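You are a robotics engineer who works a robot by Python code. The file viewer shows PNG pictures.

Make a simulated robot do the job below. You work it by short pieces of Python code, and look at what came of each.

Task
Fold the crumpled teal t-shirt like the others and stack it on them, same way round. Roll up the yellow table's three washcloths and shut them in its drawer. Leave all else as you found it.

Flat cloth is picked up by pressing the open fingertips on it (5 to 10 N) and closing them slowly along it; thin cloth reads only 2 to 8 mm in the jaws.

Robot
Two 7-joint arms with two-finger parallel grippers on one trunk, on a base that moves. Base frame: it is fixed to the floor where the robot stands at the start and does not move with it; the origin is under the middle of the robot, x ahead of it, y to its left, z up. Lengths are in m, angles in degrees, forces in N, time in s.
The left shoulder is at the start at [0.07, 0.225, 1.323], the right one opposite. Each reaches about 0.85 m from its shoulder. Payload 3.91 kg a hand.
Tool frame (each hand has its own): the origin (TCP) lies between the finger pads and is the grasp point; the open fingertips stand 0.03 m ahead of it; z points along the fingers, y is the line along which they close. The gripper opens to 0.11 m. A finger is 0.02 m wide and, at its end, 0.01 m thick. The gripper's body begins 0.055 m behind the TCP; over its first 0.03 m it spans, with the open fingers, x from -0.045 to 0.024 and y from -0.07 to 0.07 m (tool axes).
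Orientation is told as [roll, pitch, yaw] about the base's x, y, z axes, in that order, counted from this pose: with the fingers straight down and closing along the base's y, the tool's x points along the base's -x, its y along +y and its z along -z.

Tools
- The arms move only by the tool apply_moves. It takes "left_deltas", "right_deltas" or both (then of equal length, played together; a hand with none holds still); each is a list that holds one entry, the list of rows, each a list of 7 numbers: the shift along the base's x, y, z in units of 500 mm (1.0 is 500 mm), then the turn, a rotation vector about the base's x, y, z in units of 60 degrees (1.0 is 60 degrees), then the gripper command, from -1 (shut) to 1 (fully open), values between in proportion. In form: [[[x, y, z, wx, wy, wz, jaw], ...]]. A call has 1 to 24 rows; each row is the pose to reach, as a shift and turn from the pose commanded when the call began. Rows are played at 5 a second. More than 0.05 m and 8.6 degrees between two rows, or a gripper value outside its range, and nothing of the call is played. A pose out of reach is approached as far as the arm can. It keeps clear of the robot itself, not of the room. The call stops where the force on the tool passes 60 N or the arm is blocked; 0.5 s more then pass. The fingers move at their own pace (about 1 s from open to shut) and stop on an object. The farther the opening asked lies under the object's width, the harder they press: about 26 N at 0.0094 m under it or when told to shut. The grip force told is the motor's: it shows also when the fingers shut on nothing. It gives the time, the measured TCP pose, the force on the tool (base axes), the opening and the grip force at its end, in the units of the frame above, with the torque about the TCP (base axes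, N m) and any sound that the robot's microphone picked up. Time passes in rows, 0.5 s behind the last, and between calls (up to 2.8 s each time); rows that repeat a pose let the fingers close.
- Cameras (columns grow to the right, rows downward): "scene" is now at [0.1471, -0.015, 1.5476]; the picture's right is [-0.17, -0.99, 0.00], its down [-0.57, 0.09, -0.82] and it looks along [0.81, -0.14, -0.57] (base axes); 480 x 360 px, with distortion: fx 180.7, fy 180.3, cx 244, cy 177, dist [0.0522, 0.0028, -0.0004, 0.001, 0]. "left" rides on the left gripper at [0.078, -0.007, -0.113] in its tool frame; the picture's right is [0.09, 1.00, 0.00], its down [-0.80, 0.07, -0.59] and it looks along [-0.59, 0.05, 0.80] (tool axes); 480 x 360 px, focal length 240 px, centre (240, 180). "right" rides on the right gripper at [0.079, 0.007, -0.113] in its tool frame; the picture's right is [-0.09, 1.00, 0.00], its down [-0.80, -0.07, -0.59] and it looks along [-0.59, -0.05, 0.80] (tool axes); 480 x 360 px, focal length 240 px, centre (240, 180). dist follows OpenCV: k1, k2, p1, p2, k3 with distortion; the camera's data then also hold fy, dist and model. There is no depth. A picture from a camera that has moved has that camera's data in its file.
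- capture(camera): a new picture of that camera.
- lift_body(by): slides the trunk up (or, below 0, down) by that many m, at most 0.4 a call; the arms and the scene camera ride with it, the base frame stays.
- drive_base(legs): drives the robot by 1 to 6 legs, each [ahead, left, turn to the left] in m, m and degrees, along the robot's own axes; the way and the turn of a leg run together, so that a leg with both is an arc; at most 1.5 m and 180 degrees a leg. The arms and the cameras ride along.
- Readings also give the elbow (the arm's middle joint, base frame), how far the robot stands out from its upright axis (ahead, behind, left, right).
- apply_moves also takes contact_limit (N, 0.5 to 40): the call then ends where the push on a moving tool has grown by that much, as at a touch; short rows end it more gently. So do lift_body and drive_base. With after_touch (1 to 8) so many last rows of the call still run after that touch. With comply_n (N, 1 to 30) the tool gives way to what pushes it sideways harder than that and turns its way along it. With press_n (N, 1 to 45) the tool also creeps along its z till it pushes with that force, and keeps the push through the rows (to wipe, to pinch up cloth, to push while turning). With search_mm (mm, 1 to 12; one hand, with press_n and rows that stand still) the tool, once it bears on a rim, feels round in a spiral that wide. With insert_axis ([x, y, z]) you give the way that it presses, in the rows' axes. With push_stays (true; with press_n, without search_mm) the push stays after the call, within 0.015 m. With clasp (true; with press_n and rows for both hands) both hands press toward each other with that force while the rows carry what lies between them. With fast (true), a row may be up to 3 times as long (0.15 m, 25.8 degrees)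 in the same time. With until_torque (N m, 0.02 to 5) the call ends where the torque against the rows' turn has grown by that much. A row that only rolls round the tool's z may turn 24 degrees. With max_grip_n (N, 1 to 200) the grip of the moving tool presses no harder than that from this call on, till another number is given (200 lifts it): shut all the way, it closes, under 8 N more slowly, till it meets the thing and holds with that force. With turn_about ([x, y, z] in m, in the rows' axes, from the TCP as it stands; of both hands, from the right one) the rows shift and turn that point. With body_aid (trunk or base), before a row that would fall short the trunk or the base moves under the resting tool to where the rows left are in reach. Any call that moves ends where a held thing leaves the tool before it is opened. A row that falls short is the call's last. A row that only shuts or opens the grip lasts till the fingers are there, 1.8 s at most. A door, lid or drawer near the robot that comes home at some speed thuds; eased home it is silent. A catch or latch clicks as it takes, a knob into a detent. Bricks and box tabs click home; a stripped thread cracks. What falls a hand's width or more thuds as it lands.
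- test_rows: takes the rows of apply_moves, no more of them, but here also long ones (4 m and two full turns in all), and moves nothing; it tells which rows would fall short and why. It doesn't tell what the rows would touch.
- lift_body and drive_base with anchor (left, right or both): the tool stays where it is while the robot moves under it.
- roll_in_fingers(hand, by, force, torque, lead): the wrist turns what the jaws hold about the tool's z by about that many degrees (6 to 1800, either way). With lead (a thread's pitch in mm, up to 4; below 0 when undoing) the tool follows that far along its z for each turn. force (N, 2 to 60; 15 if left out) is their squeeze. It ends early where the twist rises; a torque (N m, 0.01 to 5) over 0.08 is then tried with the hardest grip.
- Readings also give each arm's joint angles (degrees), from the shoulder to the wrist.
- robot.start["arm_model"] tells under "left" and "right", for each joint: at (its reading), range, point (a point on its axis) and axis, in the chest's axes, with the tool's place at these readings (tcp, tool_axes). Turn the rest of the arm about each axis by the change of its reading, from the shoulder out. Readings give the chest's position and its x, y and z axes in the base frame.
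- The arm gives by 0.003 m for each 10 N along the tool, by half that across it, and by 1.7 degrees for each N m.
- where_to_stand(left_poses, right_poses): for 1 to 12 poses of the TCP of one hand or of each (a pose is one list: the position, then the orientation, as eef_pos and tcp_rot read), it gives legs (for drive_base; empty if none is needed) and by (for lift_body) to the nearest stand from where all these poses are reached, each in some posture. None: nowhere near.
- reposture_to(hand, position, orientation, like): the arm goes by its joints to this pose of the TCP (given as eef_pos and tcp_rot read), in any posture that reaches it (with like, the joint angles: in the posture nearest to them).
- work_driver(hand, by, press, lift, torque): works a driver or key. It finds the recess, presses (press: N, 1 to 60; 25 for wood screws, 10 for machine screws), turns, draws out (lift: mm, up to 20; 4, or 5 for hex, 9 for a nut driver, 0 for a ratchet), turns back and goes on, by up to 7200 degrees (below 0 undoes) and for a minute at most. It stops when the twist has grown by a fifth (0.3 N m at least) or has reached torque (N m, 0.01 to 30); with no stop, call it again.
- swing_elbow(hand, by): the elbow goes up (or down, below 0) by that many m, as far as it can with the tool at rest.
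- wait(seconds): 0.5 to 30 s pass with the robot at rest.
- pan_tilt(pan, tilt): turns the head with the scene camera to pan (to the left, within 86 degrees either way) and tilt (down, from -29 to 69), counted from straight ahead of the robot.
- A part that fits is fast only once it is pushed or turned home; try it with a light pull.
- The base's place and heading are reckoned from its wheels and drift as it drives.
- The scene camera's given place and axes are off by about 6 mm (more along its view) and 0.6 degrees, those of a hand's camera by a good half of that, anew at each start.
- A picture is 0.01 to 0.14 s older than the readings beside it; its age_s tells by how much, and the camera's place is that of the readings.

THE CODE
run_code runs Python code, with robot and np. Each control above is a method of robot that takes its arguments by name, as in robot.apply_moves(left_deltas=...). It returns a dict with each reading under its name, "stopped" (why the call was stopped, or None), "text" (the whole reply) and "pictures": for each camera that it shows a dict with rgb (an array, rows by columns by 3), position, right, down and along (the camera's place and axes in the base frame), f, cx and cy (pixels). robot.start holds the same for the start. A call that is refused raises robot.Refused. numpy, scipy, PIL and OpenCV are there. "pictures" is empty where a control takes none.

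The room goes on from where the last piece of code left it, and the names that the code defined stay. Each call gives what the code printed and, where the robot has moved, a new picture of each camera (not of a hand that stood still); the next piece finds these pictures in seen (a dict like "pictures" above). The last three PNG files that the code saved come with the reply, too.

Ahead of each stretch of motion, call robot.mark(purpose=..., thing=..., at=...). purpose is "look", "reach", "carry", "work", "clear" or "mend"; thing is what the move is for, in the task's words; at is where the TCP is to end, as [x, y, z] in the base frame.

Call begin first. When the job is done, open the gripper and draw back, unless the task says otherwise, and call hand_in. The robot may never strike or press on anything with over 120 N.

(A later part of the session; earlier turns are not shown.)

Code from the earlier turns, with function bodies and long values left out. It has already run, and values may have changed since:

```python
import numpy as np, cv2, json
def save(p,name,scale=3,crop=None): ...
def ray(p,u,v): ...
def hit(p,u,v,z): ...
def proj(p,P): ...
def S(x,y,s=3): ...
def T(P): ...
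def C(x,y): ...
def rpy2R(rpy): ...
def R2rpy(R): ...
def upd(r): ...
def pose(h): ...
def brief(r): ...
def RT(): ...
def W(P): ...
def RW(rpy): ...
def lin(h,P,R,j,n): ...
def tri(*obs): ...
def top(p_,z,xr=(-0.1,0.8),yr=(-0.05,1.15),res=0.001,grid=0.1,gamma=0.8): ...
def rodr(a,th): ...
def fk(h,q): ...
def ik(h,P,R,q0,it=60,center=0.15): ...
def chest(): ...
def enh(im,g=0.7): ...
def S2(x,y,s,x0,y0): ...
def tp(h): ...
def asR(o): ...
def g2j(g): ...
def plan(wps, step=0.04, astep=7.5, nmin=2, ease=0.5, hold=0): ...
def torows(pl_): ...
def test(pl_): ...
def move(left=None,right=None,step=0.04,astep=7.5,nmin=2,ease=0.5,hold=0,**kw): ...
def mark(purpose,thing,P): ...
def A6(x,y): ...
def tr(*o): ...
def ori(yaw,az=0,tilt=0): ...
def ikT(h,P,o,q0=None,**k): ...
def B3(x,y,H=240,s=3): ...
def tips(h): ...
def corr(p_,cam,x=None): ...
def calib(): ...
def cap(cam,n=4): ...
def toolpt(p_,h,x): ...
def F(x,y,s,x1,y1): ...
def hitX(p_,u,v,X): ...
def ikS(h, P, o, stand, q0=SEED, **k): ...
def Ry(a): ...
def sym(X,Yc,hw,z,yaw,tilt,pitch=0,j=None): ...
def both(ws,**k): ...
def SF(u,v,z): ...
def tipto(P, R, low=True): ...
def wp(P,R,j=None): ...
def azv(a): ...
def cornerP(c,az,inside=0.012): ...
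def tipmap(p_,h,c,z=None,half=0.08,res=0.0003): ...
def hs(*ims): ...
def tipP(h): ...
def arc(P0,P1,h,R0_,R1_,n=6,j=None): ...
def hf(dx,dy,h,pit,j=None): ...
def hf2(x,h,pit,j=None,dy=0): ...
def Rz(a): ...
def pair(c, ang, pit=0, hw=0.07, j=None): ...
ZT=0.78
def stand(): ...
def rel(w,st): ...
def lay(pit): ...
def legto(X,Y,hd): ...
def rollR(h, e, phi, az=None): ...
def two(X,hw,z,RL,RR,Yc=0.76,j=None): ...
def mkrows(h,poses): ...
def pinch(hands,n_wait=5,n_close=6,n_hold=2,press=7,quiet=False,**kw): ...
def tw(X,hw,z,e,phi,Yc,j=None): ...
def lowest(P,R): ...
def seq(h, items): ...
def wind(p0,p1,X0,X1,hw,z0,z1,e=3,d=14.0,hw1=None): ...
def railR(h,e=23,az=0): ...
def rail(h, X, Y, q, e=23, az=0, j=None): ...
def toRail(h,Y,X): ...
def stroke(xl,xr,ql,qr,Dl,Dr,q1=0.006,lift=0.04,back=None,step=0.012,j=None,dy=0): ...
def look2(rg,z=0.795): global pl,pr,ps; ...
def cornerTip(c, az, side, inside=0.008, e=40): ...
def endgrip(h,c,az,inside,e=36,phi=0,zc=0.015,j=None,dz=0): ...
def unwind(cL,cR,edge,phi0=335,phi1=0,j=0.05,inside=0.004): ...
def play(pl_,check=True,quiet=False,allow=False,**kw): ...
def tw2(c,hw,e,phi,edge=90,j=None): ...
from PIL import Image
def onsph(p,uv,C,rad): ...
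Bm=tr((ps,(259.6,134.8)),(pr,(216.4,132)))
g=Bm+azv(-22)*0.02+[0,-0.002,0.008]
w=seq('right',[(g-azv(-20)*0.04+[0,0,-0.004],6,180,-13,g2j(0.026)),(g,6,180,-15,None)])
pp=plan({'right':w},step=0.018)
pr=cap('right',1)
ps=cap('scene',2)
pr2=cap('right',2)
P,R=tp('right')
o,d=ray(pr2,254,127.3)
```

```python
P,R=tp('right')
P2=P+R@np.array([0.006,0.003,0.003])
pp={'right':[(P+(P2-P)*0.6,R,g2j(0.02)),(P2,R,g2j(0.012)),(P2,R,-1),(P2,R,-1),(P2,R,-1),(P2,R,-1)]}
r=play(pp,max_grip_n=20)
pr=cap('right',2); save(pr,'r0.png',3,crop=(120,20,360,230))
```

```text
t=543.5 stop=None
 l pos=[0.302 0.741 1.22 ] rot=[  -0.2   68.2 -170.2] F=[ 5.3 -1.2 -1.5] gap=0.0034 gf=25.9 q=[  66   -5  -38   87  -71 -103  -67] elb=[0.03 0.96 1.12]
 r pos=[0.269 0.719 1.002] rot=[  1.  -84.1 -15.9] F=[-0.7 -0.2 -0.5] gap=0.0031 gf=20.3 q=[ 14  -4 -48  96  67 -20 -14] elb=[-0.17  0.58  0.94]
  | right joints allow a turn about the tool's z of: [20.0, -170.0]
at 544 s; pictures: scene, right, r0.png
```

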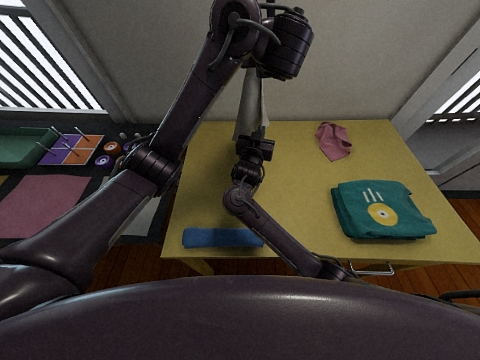

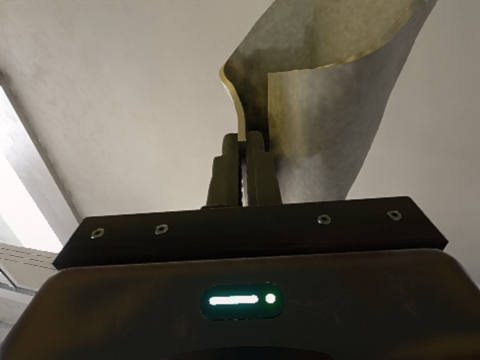

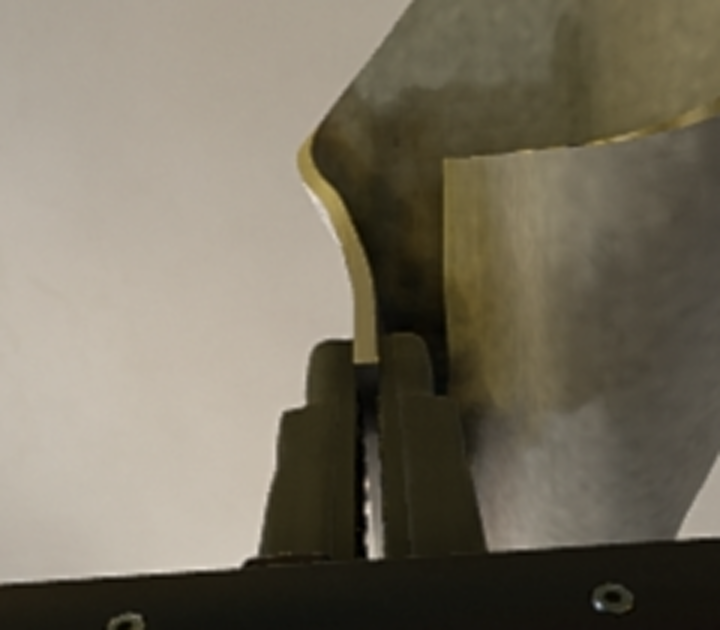

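```python
L=seq('left',[([0.335,0.80,1.20],22,0,-18,None),([0.35,0.86,1.16],23,0,-46,None),([0.39,0.912,1.09],25,0,-68,None)])
Rr=seq('right',[([0.32,0.682,1.02],15,150,-8,None),([0.35,0.675,1.045],28,118,0,None),([0.39,0.68,1.085],42,92,5,None)])
pp=plan({'left':L,'right':Rr},astep=7.5,step=0.03)
print(len(pp['left']),test(pp))
print([round(np.linalg.norm(a[0]+0.03*a[1][:,2]-b[0]-0.03*b[1][:,2]),3) for a,b in zip(pp['left'],pp['right'])])
mark('work','spread the grey washcloth',pp['right'][-1][0])
r=play(pp)
ps=cap('scene',2); save(ps,'s.png',5,crop=(150,40,350,200))
```

```text
16 every row is in reach
[np.float64(0.213), np.float64(0.212), np.float64(0.211), np.float64(0.212), np.float64(0.214), np.float64(0.217), np.float64(0.219), np.float64(0.22), np.float64(0.22), np.float64(0.22), np.float64(0.221), np.float64(0.221), np.float64(0.222), np.float64(0.225), np.float64(0.229), np.float64(0.232)]
t=547.9 stop=None
 l pos=[0.38  0.937 1.112] rot=[  0.4  64.7 112.6] F=[ 1.7 -0.5 -0.2] gap=0.0034 gf=25.8 q=[  73   33  -42   51  -74   18 -145] elb=[0.   1.15 1.16]
 r pos=[0.368 0.678 1.105] rot=[-48.1  -1.6  93.7] F=[-1.2  2.3 -0.5] gap=0.0031 gf=20.4 q=[ 41  -2 -17  93   5 -85 -79] elb=[-0.04  0.56  1.01]
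  | left joints allow a turn about the tool's z of: [100.0, -320.0]
  | right joints allow a turn about the tool's z of: [130.0, -250.0]
at 548 s; pictures: scene, right, left, s.png
```

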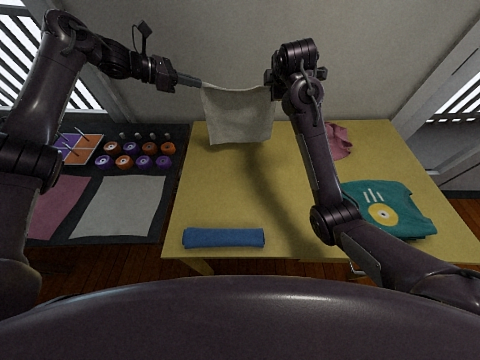

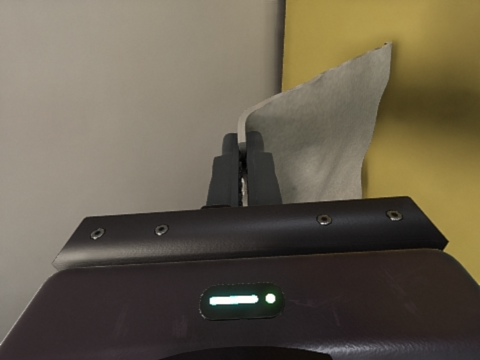

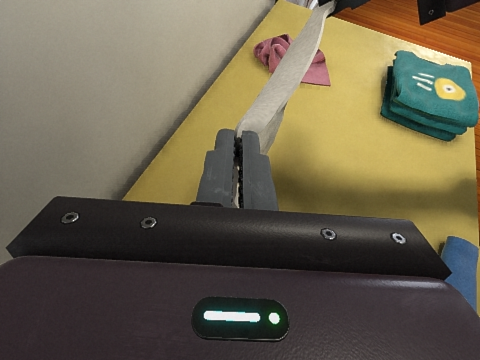

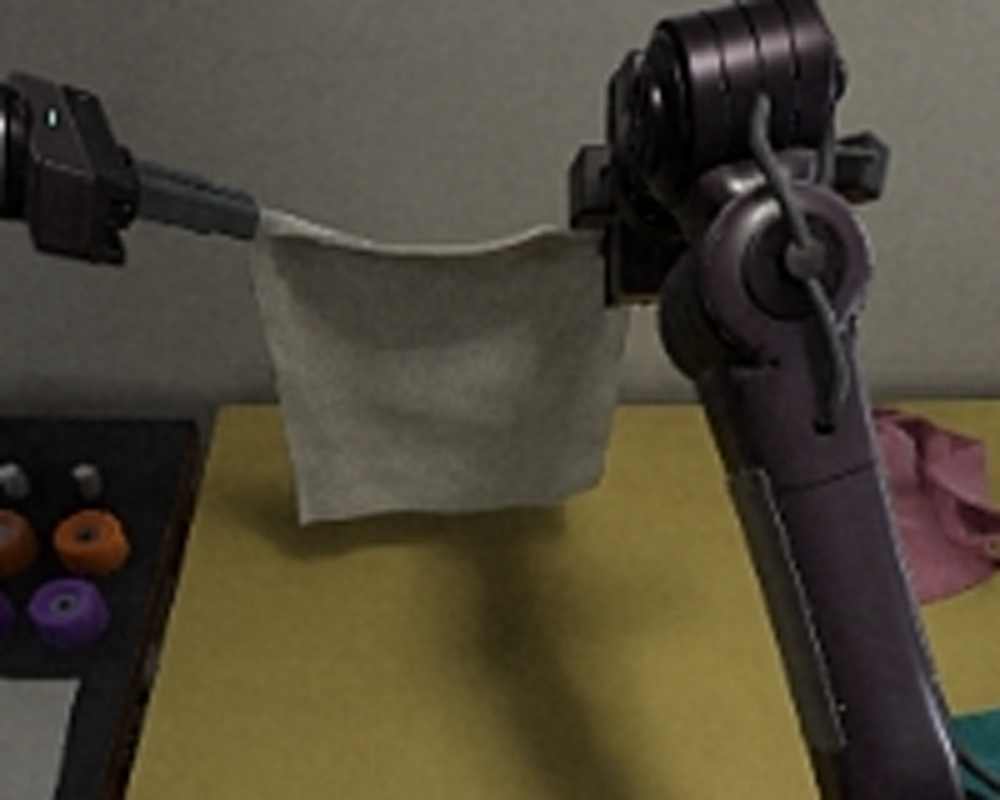

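```python
L=seq('left',[([0.375,0.918,1.025],28,0,-74,None),([0.30,0.921,0.925],33,0,-82,None),([0.225,0.922,0.848],38,0,-88,None),([0.155,0.922,0.794],40,0,-90,None)])
Rr=seq('right',[([0.375,0.678,1.022],46,90,4,None),([0.30,0.677,0.925],52,90,3,None),([0.228,0.676,0.848],58,90,2,None),([0.163,0.676,0.795],62,90,0,None)])
pp=plan({'left':L,'right':Rr},astep=7.5,step=0.03)
print(len(pp['left']),test(pp),[round(min(lowest(x[0],x[1]) for x in pp[h]),3) for h in pp])
mark('carry','lay the grey washcloth flat',pp['right'][-1][0])
r=play(pp)
ps=cap('scene',3); save(ps,'s.png',5,crop=(150,110,350,270))
pr=cap('right',2); save(pr,'r0.png',3,crop=(120,20,360,230))
```

```text
14 every row is in reach [np.float64(0.042), np.float64(0.057)]
t=552.7 stop=None
 l pos=[0.152 0.943 0.82 ] rot=[-0.1 50.7 89.6] F=[ 1.8 -2.8 -0.4] gap=0.0034 gf=26.3 q=[  46   55  -68   85  -54   26 -158] elb=[-0.11  1.23  1.1 ]
 r pos=[0.147 0.677 0.822] rot=[-28.    0.2  90.5] F=[-0.9  3.3  0.5] gap=0.0031 gf=20.0 q=[  1  18 -36 112  13 -80 -64] elb=[-0.23  0.47  0.93]
  | left joints allow a turn about the tool's z of: [20.0, -340.0]
  | right joints allow a turn about the tool's z of: [130.0, -260.0]
at 553 s; pictures: scene, right, left, s.png, r0.png
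```

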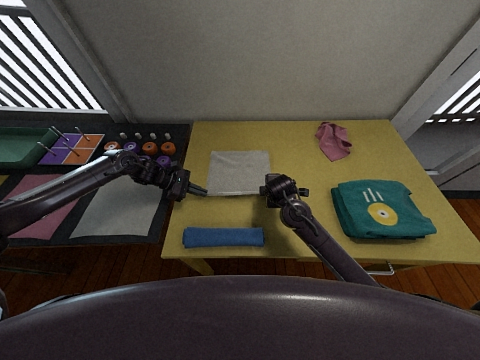

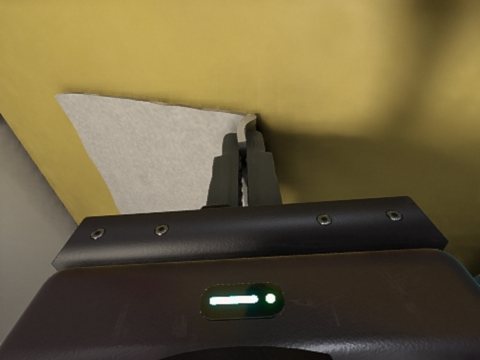

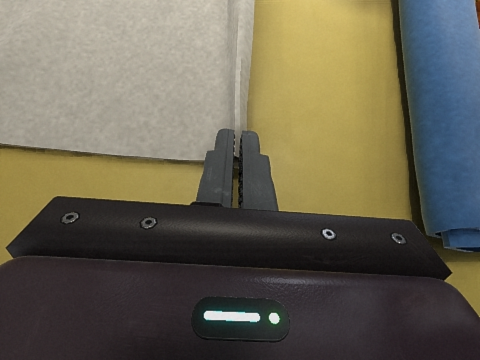

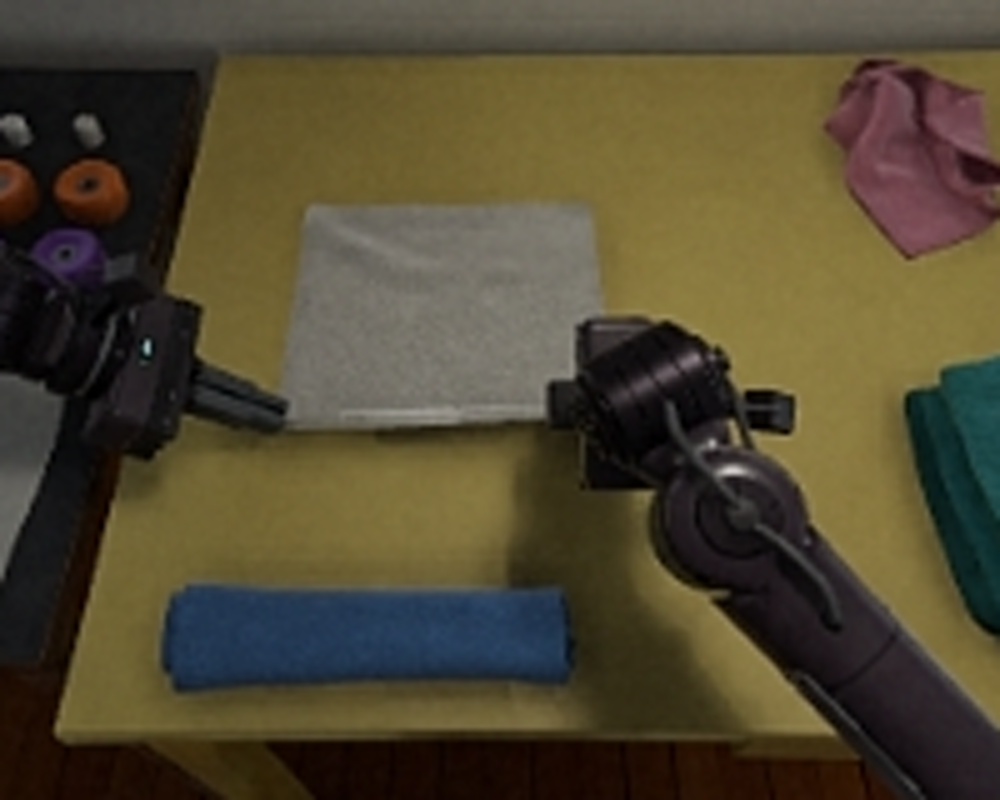

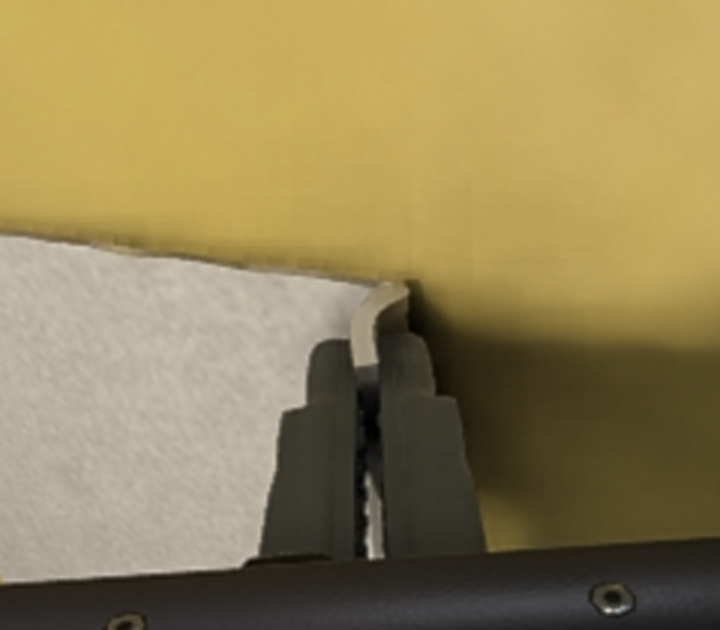

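```python
L=seq('left',[([0.13,0.921,0.793],40,0,-90,None)])
Rr=seq('right',[([0.134,0.678,0.793],58,90,0,None)])
pp=plan({'left':L,'right':Rr},step=0.015)
r=play(pp,quiet=True)
Rr=seq('right',[([0.132,0.678,0.796],58,90,0,g2j(0.03))])
mark('clear','grey washcloth corner',Rr[0][0])
r=play(plan({'right':Rr},nmin=3,hold=1),quiet=True)
Rr=seq('right',[([0.112,0.672,0.822],58,80,8,g2j(0.036)),([0.115,0.655,0.845],52,42,48,None),([0.13,0.65,0.835],40,0,90,None)])
pp=plan({'right':Rr},step=0.025,astep=7.5)
print(len(pp['right']),test(pp),[round(min(lowest(x[0],x[1]) for x in pp[h]),3) for h in pp])
mark('reach','grey washcloth corner',Rr[-1][0])
r=play(pp)
pr=cap('right',3); save(pr,'r0.png',3,crop=(120,0,360,230))
Image.fromarray(tipmap(pr,'right',(0.14,0.69),half=0.08,res=0.0002)).save('t.png')
```

```text
26 every row is in reach [np.float64(0.057)]
t=562.0 stop=None
 l pos=[0.132 0.945 0.821] rot=[ 0.1 49.7 90.3] F=[ 0.8 -0.4 -0.5] gap=0.0034 gf=25.9 q=[  43   59  -67   91  -52   24 -156] elb=[-0.13  1.24  1.1 ]
 r pos=[0.13  0.627 0.862] rot=[  0.1  50.2 -90.1] F=[-0.3  1.4  1.3] gap=0.0350 gf=0.1 q=[  29   51  -39   95  -68   13 -157] elb=[-0.14  0.32  1.06]
  | right joints allow a turn about the tool's z of: [330.0, -20.0]
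at 562 s; pictures: scene, right, left, r0.png, t.png
```

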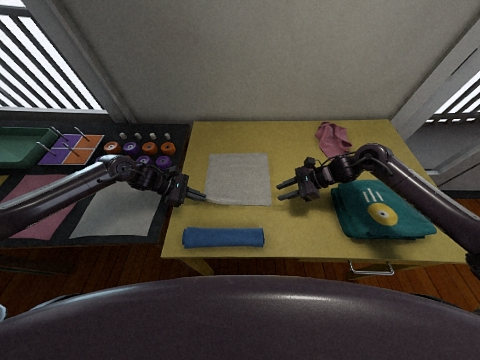

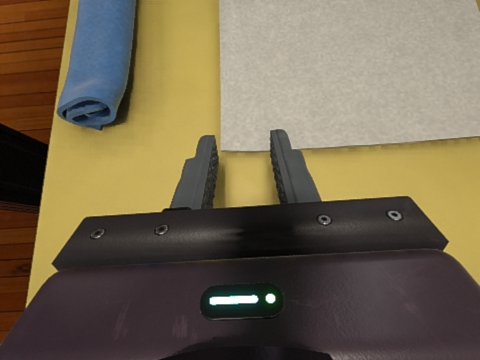

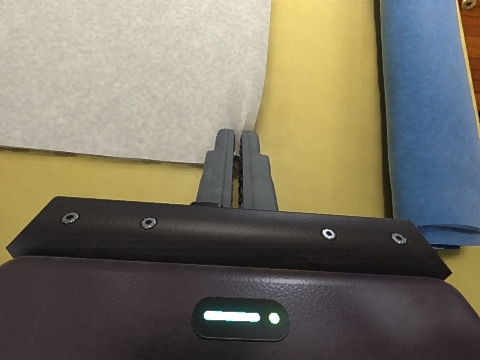

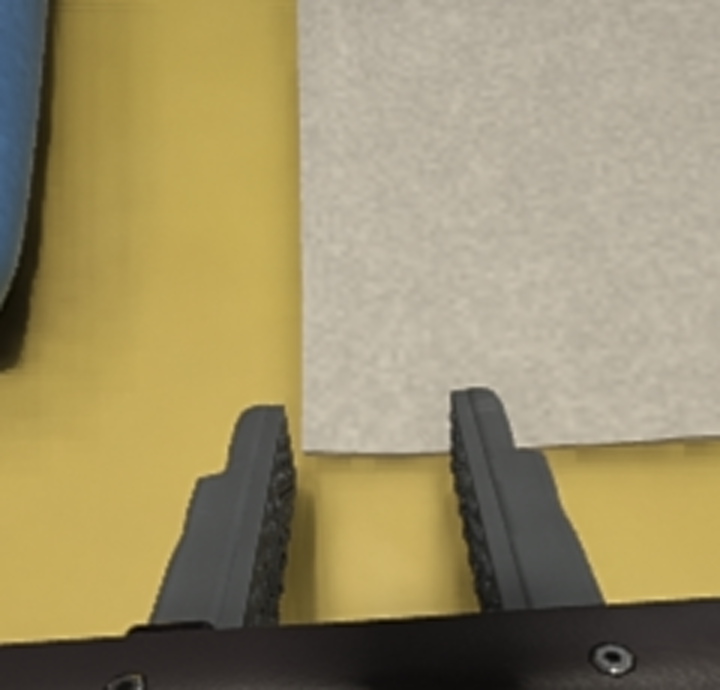

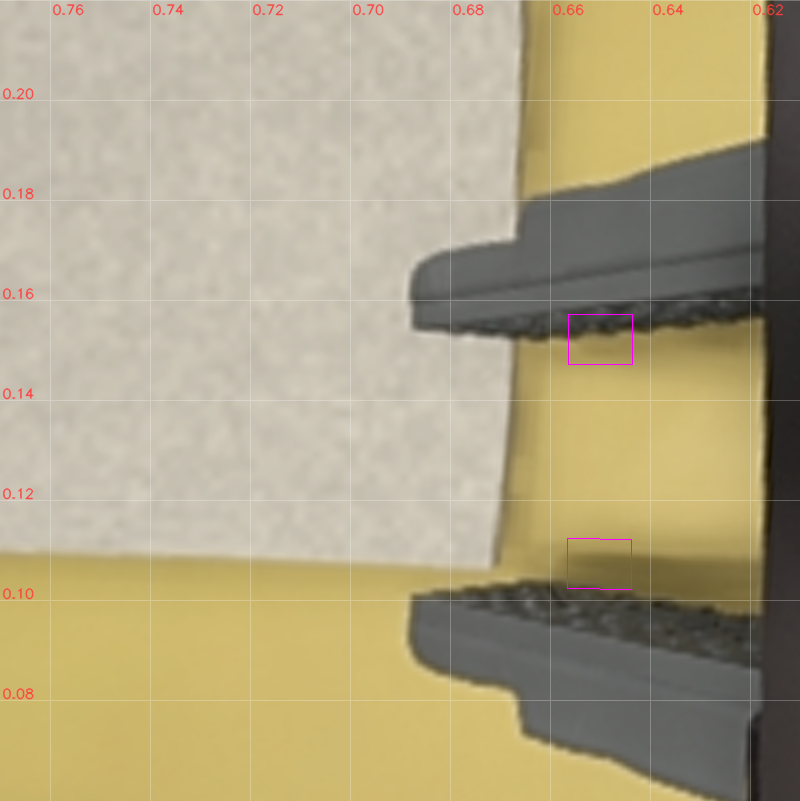

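```python
tB=cornerTip(np.array([0.1065,0.669]),90,0,0.008,40)
w=seq('right',[(tB+[0,0,0.006],40,0,90,g2j(0.036))])
mark('reach','grey washcloth corner',w[0][0])
r=move(right=w,step=0.018,quiet=True)
r=pinch(['right'],n_wait=4,n_close=6,n_hold=2,press=6,insert_axis=[0,0,-1],max_grip_n=20)
pr=cap('right',3); save(pr,'r0.png',4,crop=(120,40,360,230))
print(tipP('left'),tipP('right'))
```

```text
t=576.8 stop=None
 l pos=[0.131 0.945 0.821] rot=[ 0.1 49.7 90.2] F=[ 0.4 -0.3 -1. ] gap=0.0034 gf=26.0 q=[  43   59  -67   91  -52   24 -156] elb=[-0.13  1.24  1.1 ]
 r pos=[0.119 0.661 0.809] rot=[  0.3  50.2 -89.5] F=[-0.6 -1.1  5.9] gap=0.0037 gf=22.5 q=[  27   46  -44   91  -63    9 -162] elb=[-0.14  0.34  1.03]
  | right joints allow a turn about the tool's z of: [340.0, -10.0]
[0.131 0.922 0.802] [0.119 0.684 0.79 ]
at 577 s; pictures: scene, right, r0.png
```

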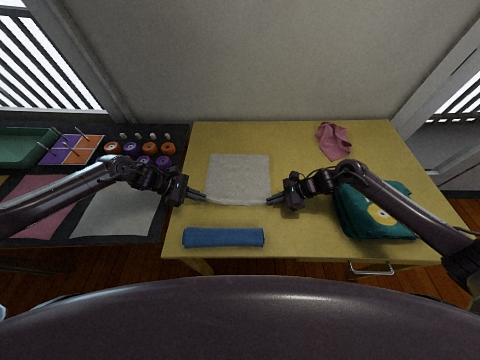

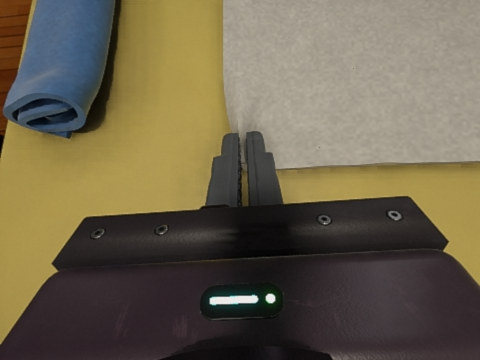

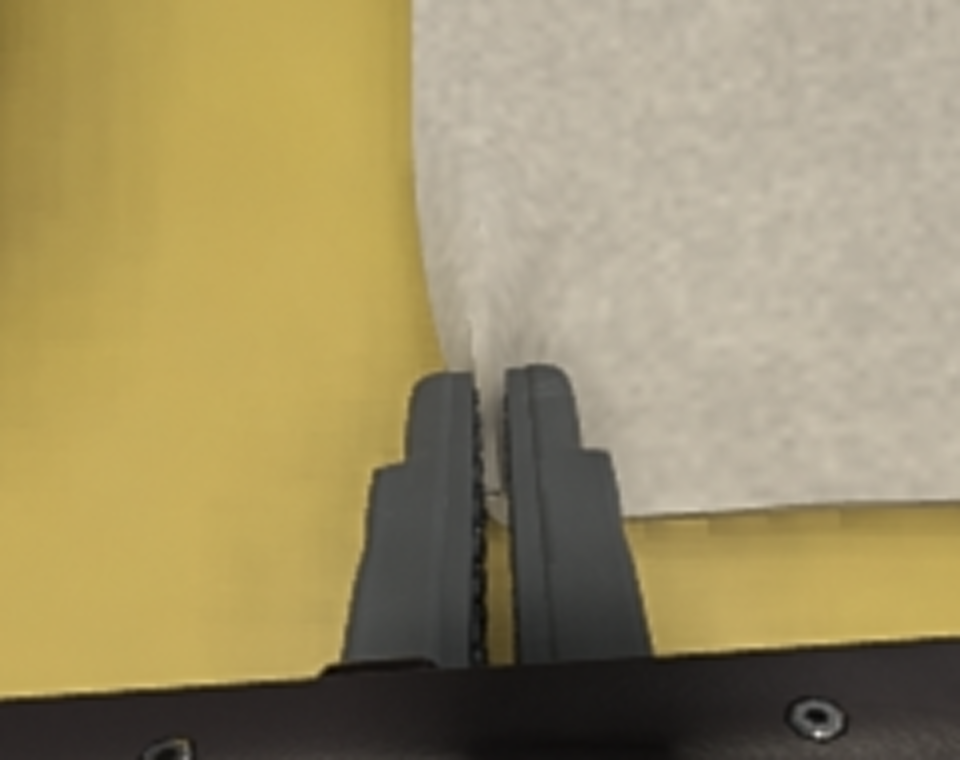

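```python
Yc=0.802;d0=0.2386
ws=[tw(0.15,d0/2+0.001,0.85,34,-3,Yc),tw(0.22,d0/2+0.004,0.96,20,-10,Yc),tw(0.29,d0/2+0.006,1.06,12,-18,Yc)]
pp=both(ws,step=0.035)
print(len(pp['left']),test(pp))
mark('work','roll up the grey washcloth',ws[-1][0][0])
r=play(pp)
ps=cap('scene',2); save(ps,'s.png',5,crop=(150,60,350,220))
pw=wind(-18,338,0.29,0.33,d0/2+0.006,1.06,1.02,e=12,d=15);print(test(pw))
```

```text
10 every row is in reach
t=579.2 stop=None
 l pos=[0.291 0.956 1.066] rot=[-55.3  68.5  32.9] F=[ 2.7 -2.2 -1.2] gap=0.0034 gf=25.6 q=[  81   49  -85   64  -45   68 -156] elb=[-0.04  1.21  1.19]
 r pos=[0.291 0.647 1.066] rot=[ 54.4  68.4 -33.4] F=[-2.   4.2  0. ] gap=0.0037 gf=21.2 q=[  73   43  -70   66  -54   57 -161] elb=[-0.03  0.35  1.16]
  | left joints allow a turn about the tool's z of: [110.0, -360.0]
  | right joints allow a turn about the tool's z of: [350.0, -100.0]
every row is in reach
at 580 s; pictures: scene, right, left, s.png
```

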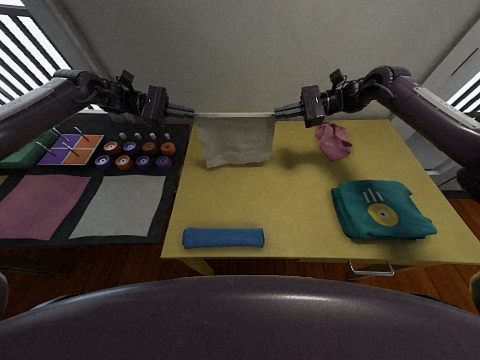

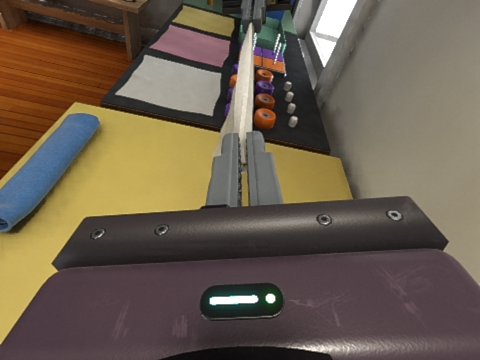

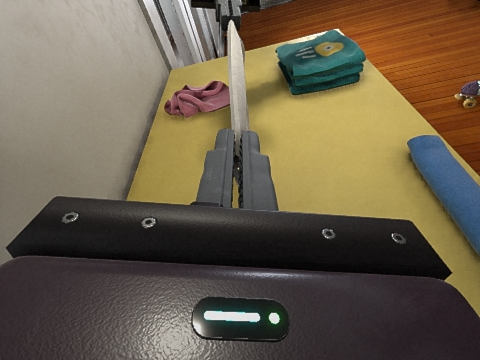

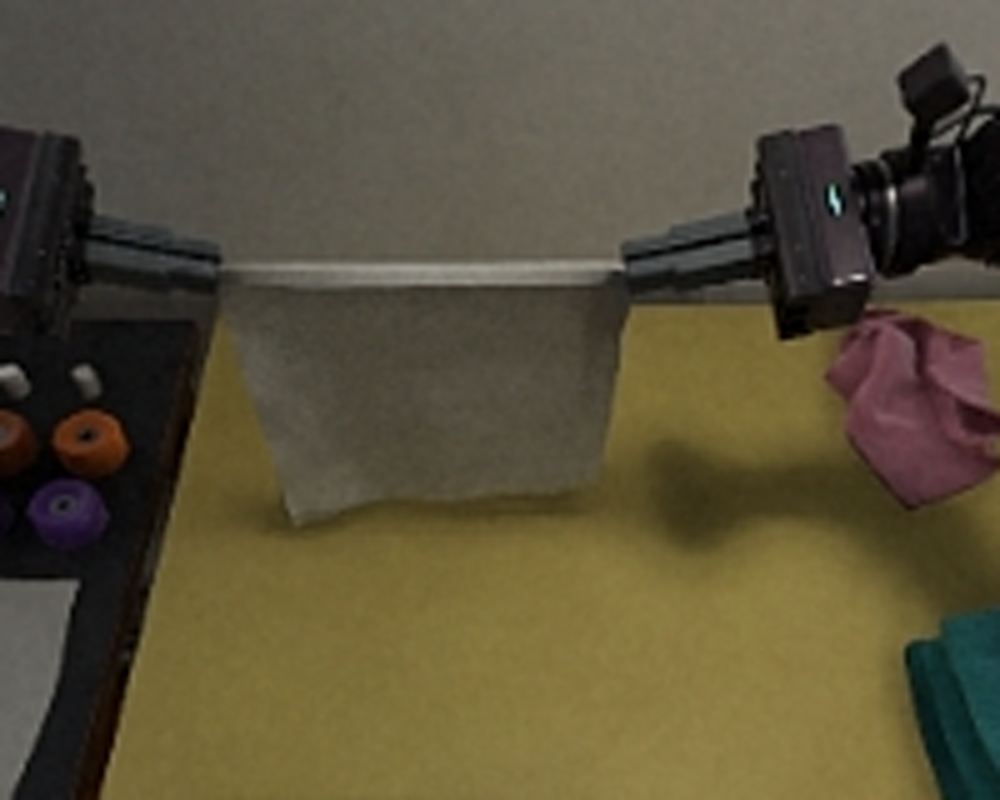

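```python
pw=wind(-18,338,0.29,0.33,d0/2+0.0065,1.06,1.02,e=12,d=15,hw1=d0/2+0.007)
mark('work','roll up the grey washcloth',pw['left'][-1][0])
r=play(pw,fast=True)
ps=cap('scene',2); pl=cap('left',2); pr=cap('right',2)
save(ps,'s.png',5,crop=(150,70,350,200))
Image.fromarray(np.concatenate([pl['rgb'][0:220,120:360],pr['rgb'][0:220,120:360]],1)).resize((1440,660),Image.BICUBIC).save('h.png')
```

```text
t=586.0 stop=None
 l pos=[0.331 0.959 1.025] rot=[-61.   64.9  26.8] F=[ 2.5 -0.4 -1.6] gap=0.0031 gf=25.7 q=[  84   21 -106   18  -71   94  165] elb=[0.04 1.09 1.19]
 r pos=[0.331 0.646 1.024] rot=[ 60.2  65.3 -27.5] F=[-0.3  2.3  1.4] gap=0.0037 gf=21.8 q=[ 81  20 -84  23 -77  72 164] elb=[0.03 0.46 1.18]
  | left joints allow a turn about the tool's z of: [360.0, 0.0]
  | right joints allow a turn about the tool's z of: [10.0, -360.0]
at 587 s; pictures: scene, right, left, s.png, h.png
```

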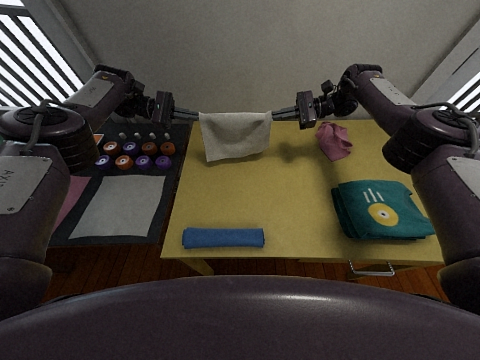

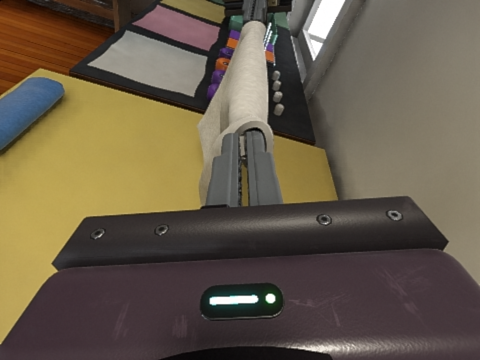

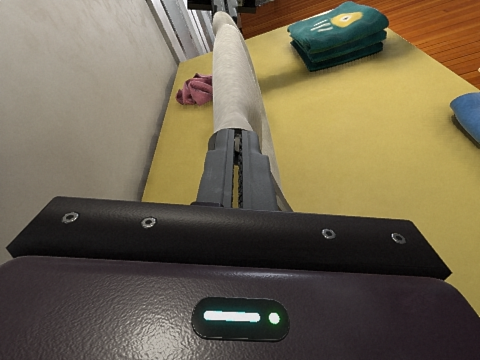

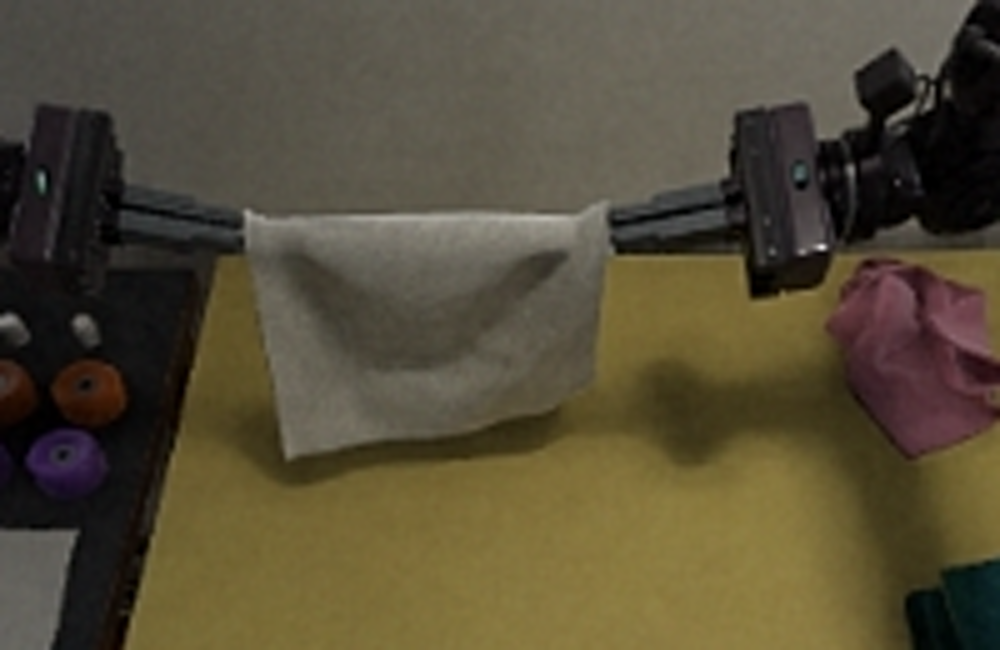

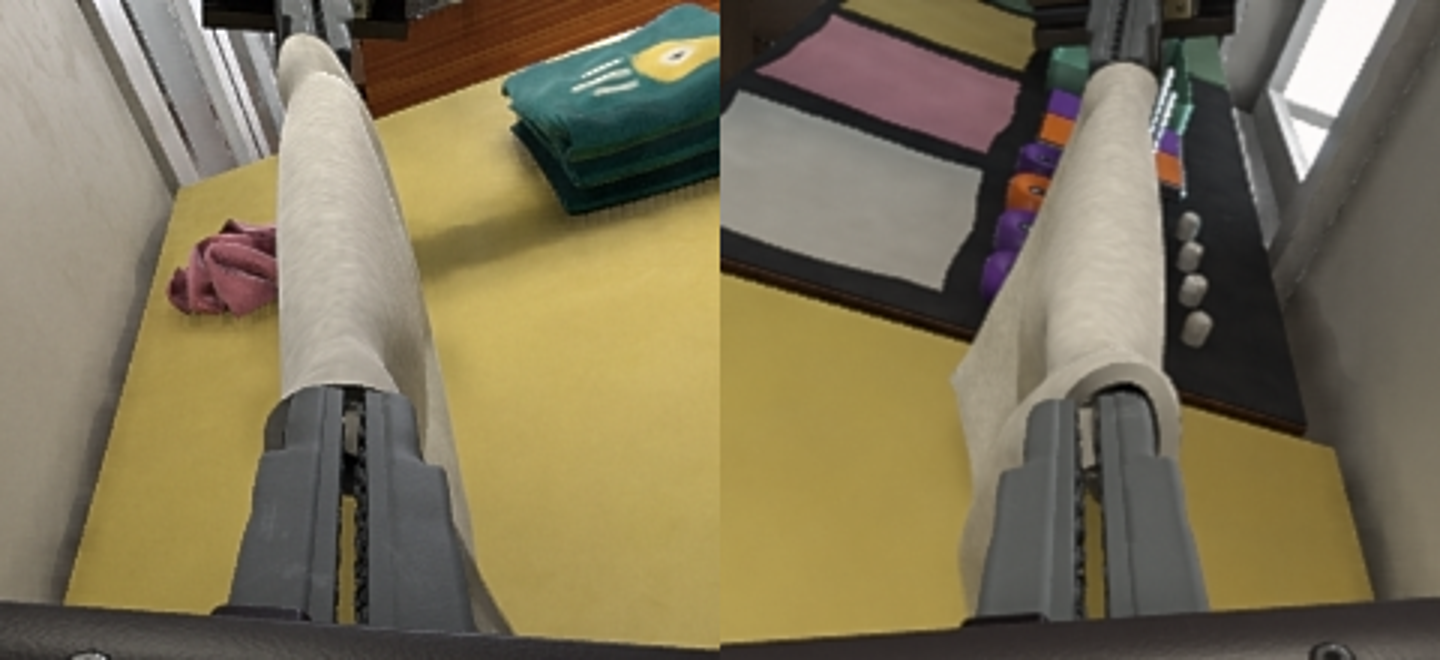

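```python
hw=d0/2+0.008
ws=[tw(0.325,hw,0.965,13,339,Yc),tw(0.275,hw,0.905,17,340,Yc),tw(0.21,hw,0.845,23,342,Yc),tw(0.145,hw-0.001,0.80,29,343,Yc)]
pp=both(ws,step=0.03)
print(len(pp['left']),test(pp),[round(min(lowest(x[0],x[1]) for x in pp[h]),3) for h in pp])
mark('work','roll up the grey washcloth',pp['left'][-1][0])
r=play(pp)
ps=cap('scene',2); pl=cap('left',2); pr=cap('right',2)
save(ps,'s.png',5,crop=(150,130,350,260))
Image.fromarray(np.concatenate([pl['rgb'][0:220,120:360],pr['rgb'][0:220,120:360]],1)).resize((1440,660),Image.BICUBIC).save('h.png')
```

```text
11 every row is in reach [np.float64(0.006), np.float64(0.006)]
t=590.0 stop=None
 l pos=[0.142 0.954 0.815] rot=[-28.1  57.   57.7] F=[ 1.4 -0.2 -0.2] gap=0.0031 gf=25.6 q=[ 28  48 -41  75 -69  28 168] elb=[-0.14  1.21  1.04]
 r pos=[0.143 0.65  0.816] rot=[ 28.4  57.1 -57.2] F=[-1.3  2.   1.9] gap=0.0037 gf=21.5 q=[ 25  40 -36  78 -70  18 171] elb=[-0.14  0.36  1.01]
  | left joints allow a turn about the tool's z of: [360.0, -10.0]
  | right joints allow a turn about the tool's z of: [0.0, -360.0]
at 590 s; pictures: scene, right, left, s.png, h.png
```

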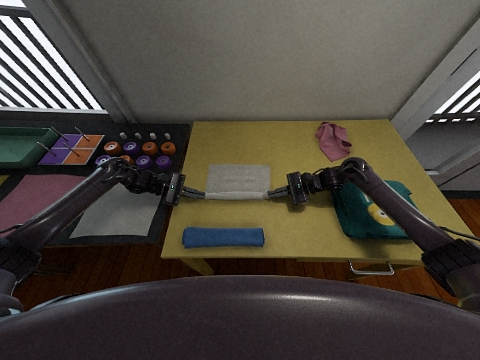

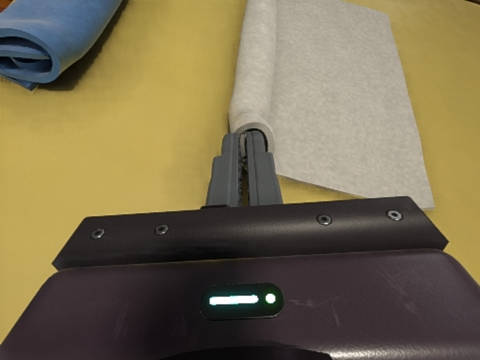

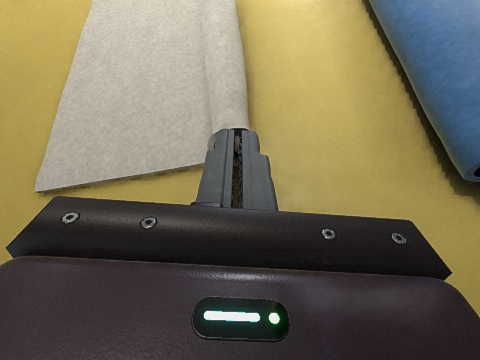

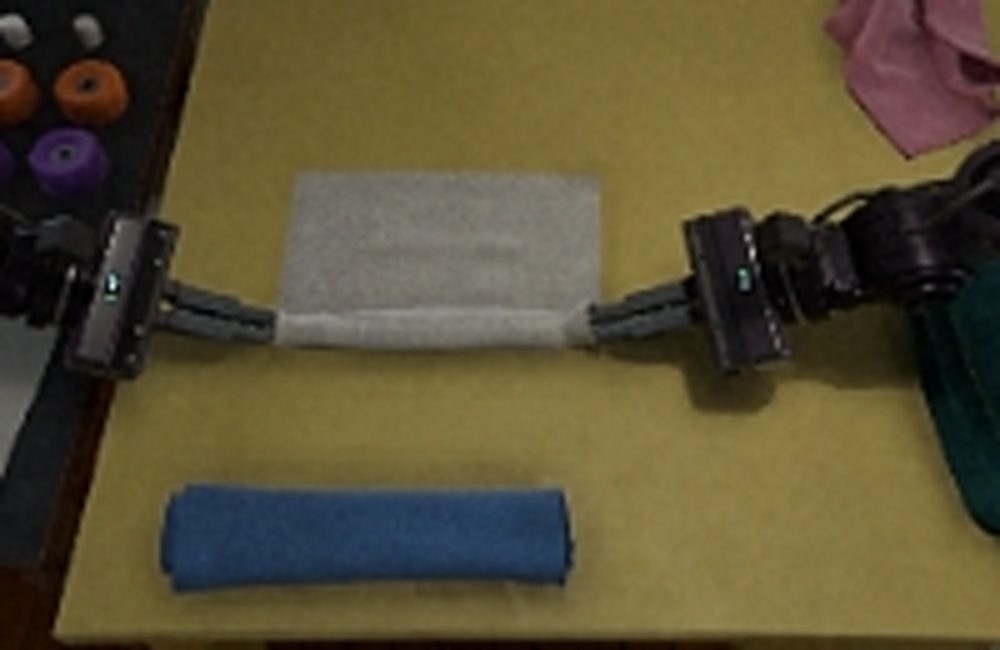

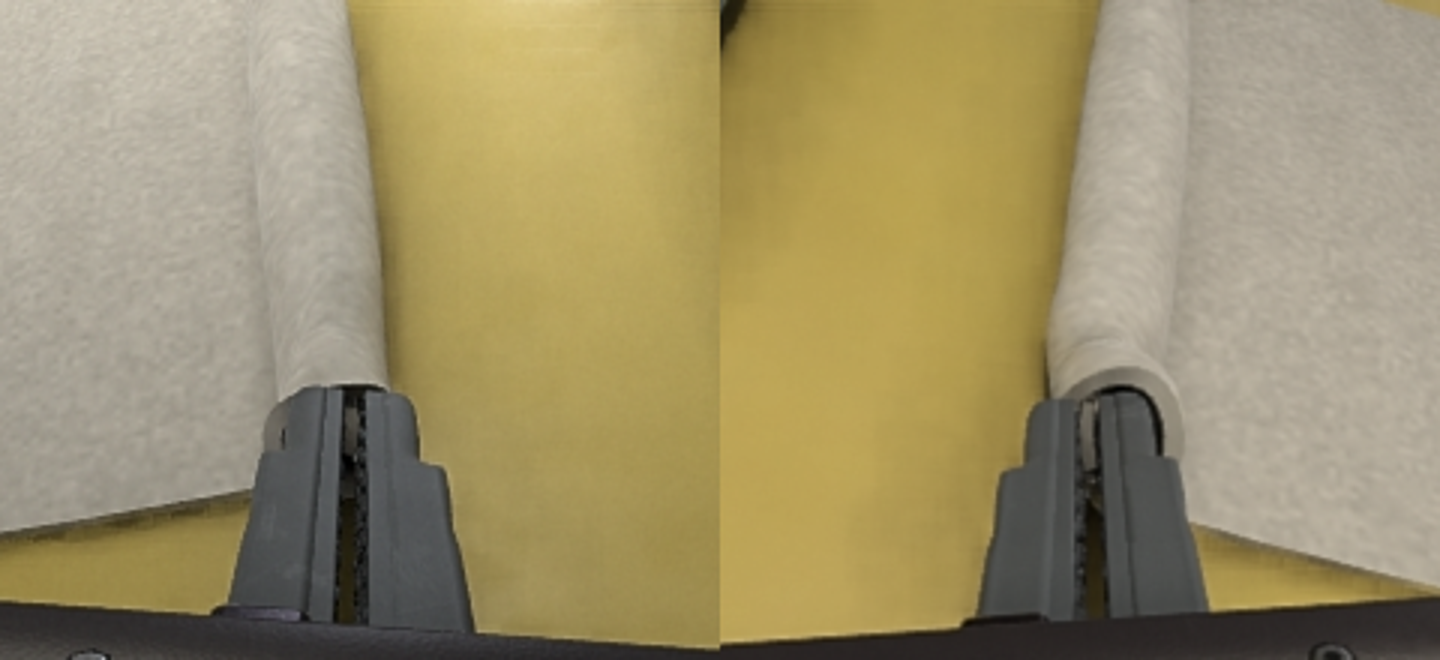

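```python
def regrip_path(h,c,phi0,phi1=0,j=0.046,inside=-0.004,az=None):
    az=(-90 if h=='left' else 90) if az is None else az
    return plan({h:[endgrip(h,c,az,-0.028,33,phi0-3,zc=0.027),endgrip(h,c,az,-0.04,44,phi0-45,dz=0.055,j=g2j(0.025)),endgrip(h,c,az,-0.03,48,(phi0-45)*0.65+phi1*0.35,dz=0.07),endgrip(h,c,az,-0.022,48,(phi0-45)*0.3+phi1*0.7,dz=0.065),endgrip(h,c,az,inside-0.01,36,phi1,dz=0.028,j=g2j(j))]},astep=16,step=0.03)
P,R=tp('right')
mark('clear','grey washcloth roll end',P)
r=play({'right':[(P,R,g2j(0.02))]*4},quiet=True)
cR=np.array([0.135,0.672])
a=endgrip('right',cR+[0.008,0],90,-0.025,31,342,zc=0.026)
r=play(plan({'right':[a]},step=0.012))
pr=cap('right',2);ps=cap('scene',2)
save(pr,'r0.png',4,crop=(120,0,360,220));save(ps,'s.png',5,crop=(150,130,350,260))
```

```text
t=592.4 stop=None
 l pos=[0.142 0.955 0.815] rot=[-28.   56.8  57.8] F=[ 1.8  0.4 -0.1] gap=0.0031 gf=26.3 q=[ 28  48 -41  75 -69  28 168] elb=[-0.14  1.21  1.04]
 r pos=[0.143 0.622 0.821] rot=[ 27.6  54.8 -57.8] F=[-0.  -0.2  0.8] gap=0.0197 gf=0.0 q=[ 25  44 -34  79 -71  19 170] elb=[-0.14  0.35  1.02]
  | right joints allow a turn about the tool's z of: [0.0, -360.0]
at 592 s; pictures: scene, right, r0.png, s.png
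```

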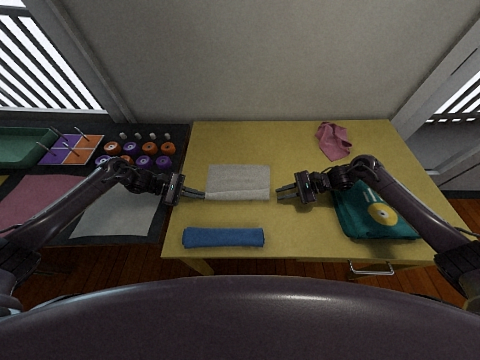

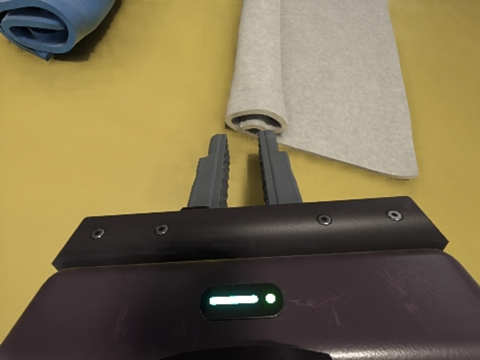

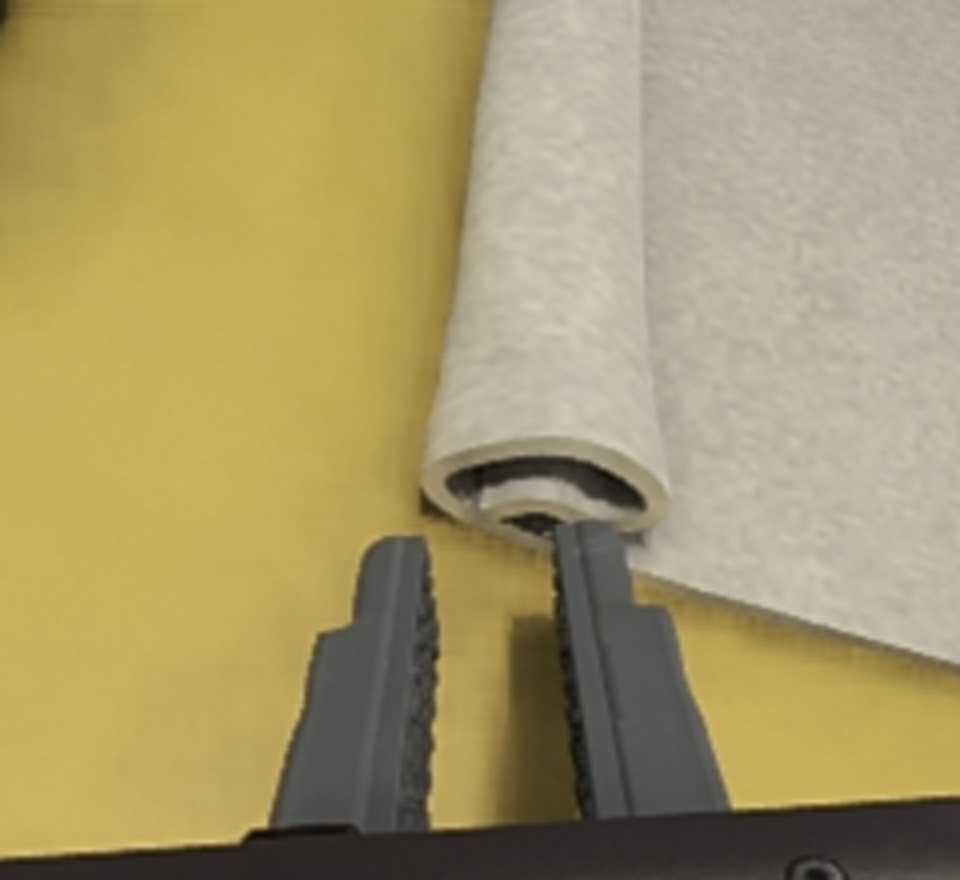

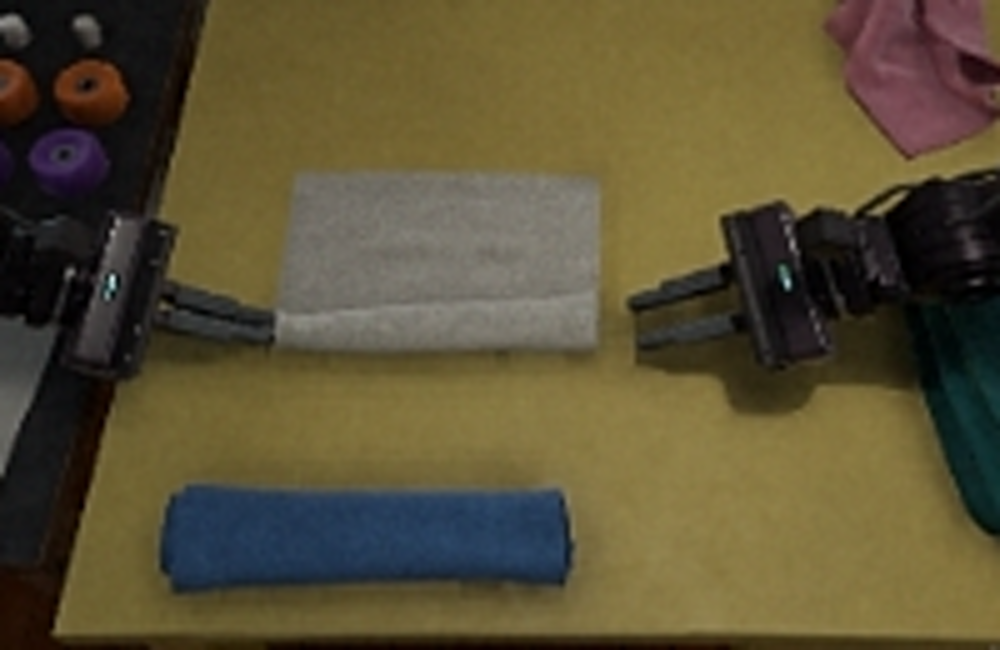

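```python
def regrip_path(h,c,phi0,phi1=0,j=0.056,inside=0.004,az=None):
    az=(-90 if h=='left' else 90) if az is None else az
    return plan({h:[endgrip(h,c,az,-0.035,44,phi0-45,dz=0.055,j=g2j(0.025)),endgrip(h,c,az,-0.03,48,(phi0-45)*0.65+phi1*0.35,dz=0.07),endgrip(h,c,az,-0.022,48,(phi0-45)*0.3+phi1*0.7,dz=0.065,j=g2j(0.04)),endgrip(h,c,az,inside-0.01,36,phi1,dz=0.028,j=g2j(j))]},astep=17,step=0.03)
print(T(hit(pr,120+422/4,485/4,ZT+0.015)),T(hit(pr,120+670/4,495/4,ZT+0.015)),T(hit(pr,120+640/4,572/4,ZT+0.004)))
cR=np.array([0.151,0.668])
pp=regrip_path('right',cR,342,-8)
print(len(pp['right']),test(pp),round(min(lowest(x[0],x[1]) for x in pp['right']),3))
mark('reach','grey washcloth roll end',pp['right'][-1][0])
r=play(pp,fast=True)
pr=cap('right',2)
Image.fromarray(tipmap(pr,'right',(0.15,0.68),z=ZT+0.015,half=0.07,res=0.0002)).save('t.png')
```

```text
[0.129 0.673 0.795] [0.178 0.683 0.795] [0.176 0.671 0.784]
24 every row is in reach 0.023
t=597.7 stop=None
 l pos=[0.142 0.955 0.816] rot=[-28.   56.8  57.8] F=[ 0.8  0.1 -1.2] gap=0.0031 gf=25.7 q=[ 28  49 -41  76 -69  28 168] elb=[-0.14  1.21  1.04]
 r pos=[0.151 0.638 0.841] rot=[ 10.7  53.  -76.3] F=[ 0.7 -0.1  2.4] gap=0.0558 gf=0.0 q=[  60   57  -87   91  -39   30 -154] elb=[-0.09  0.31  1.13]
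  | right joints allow a turn about the tool's z of: [350.0, -20.0]
at 598 s; pictures: scene, right, t.png
```

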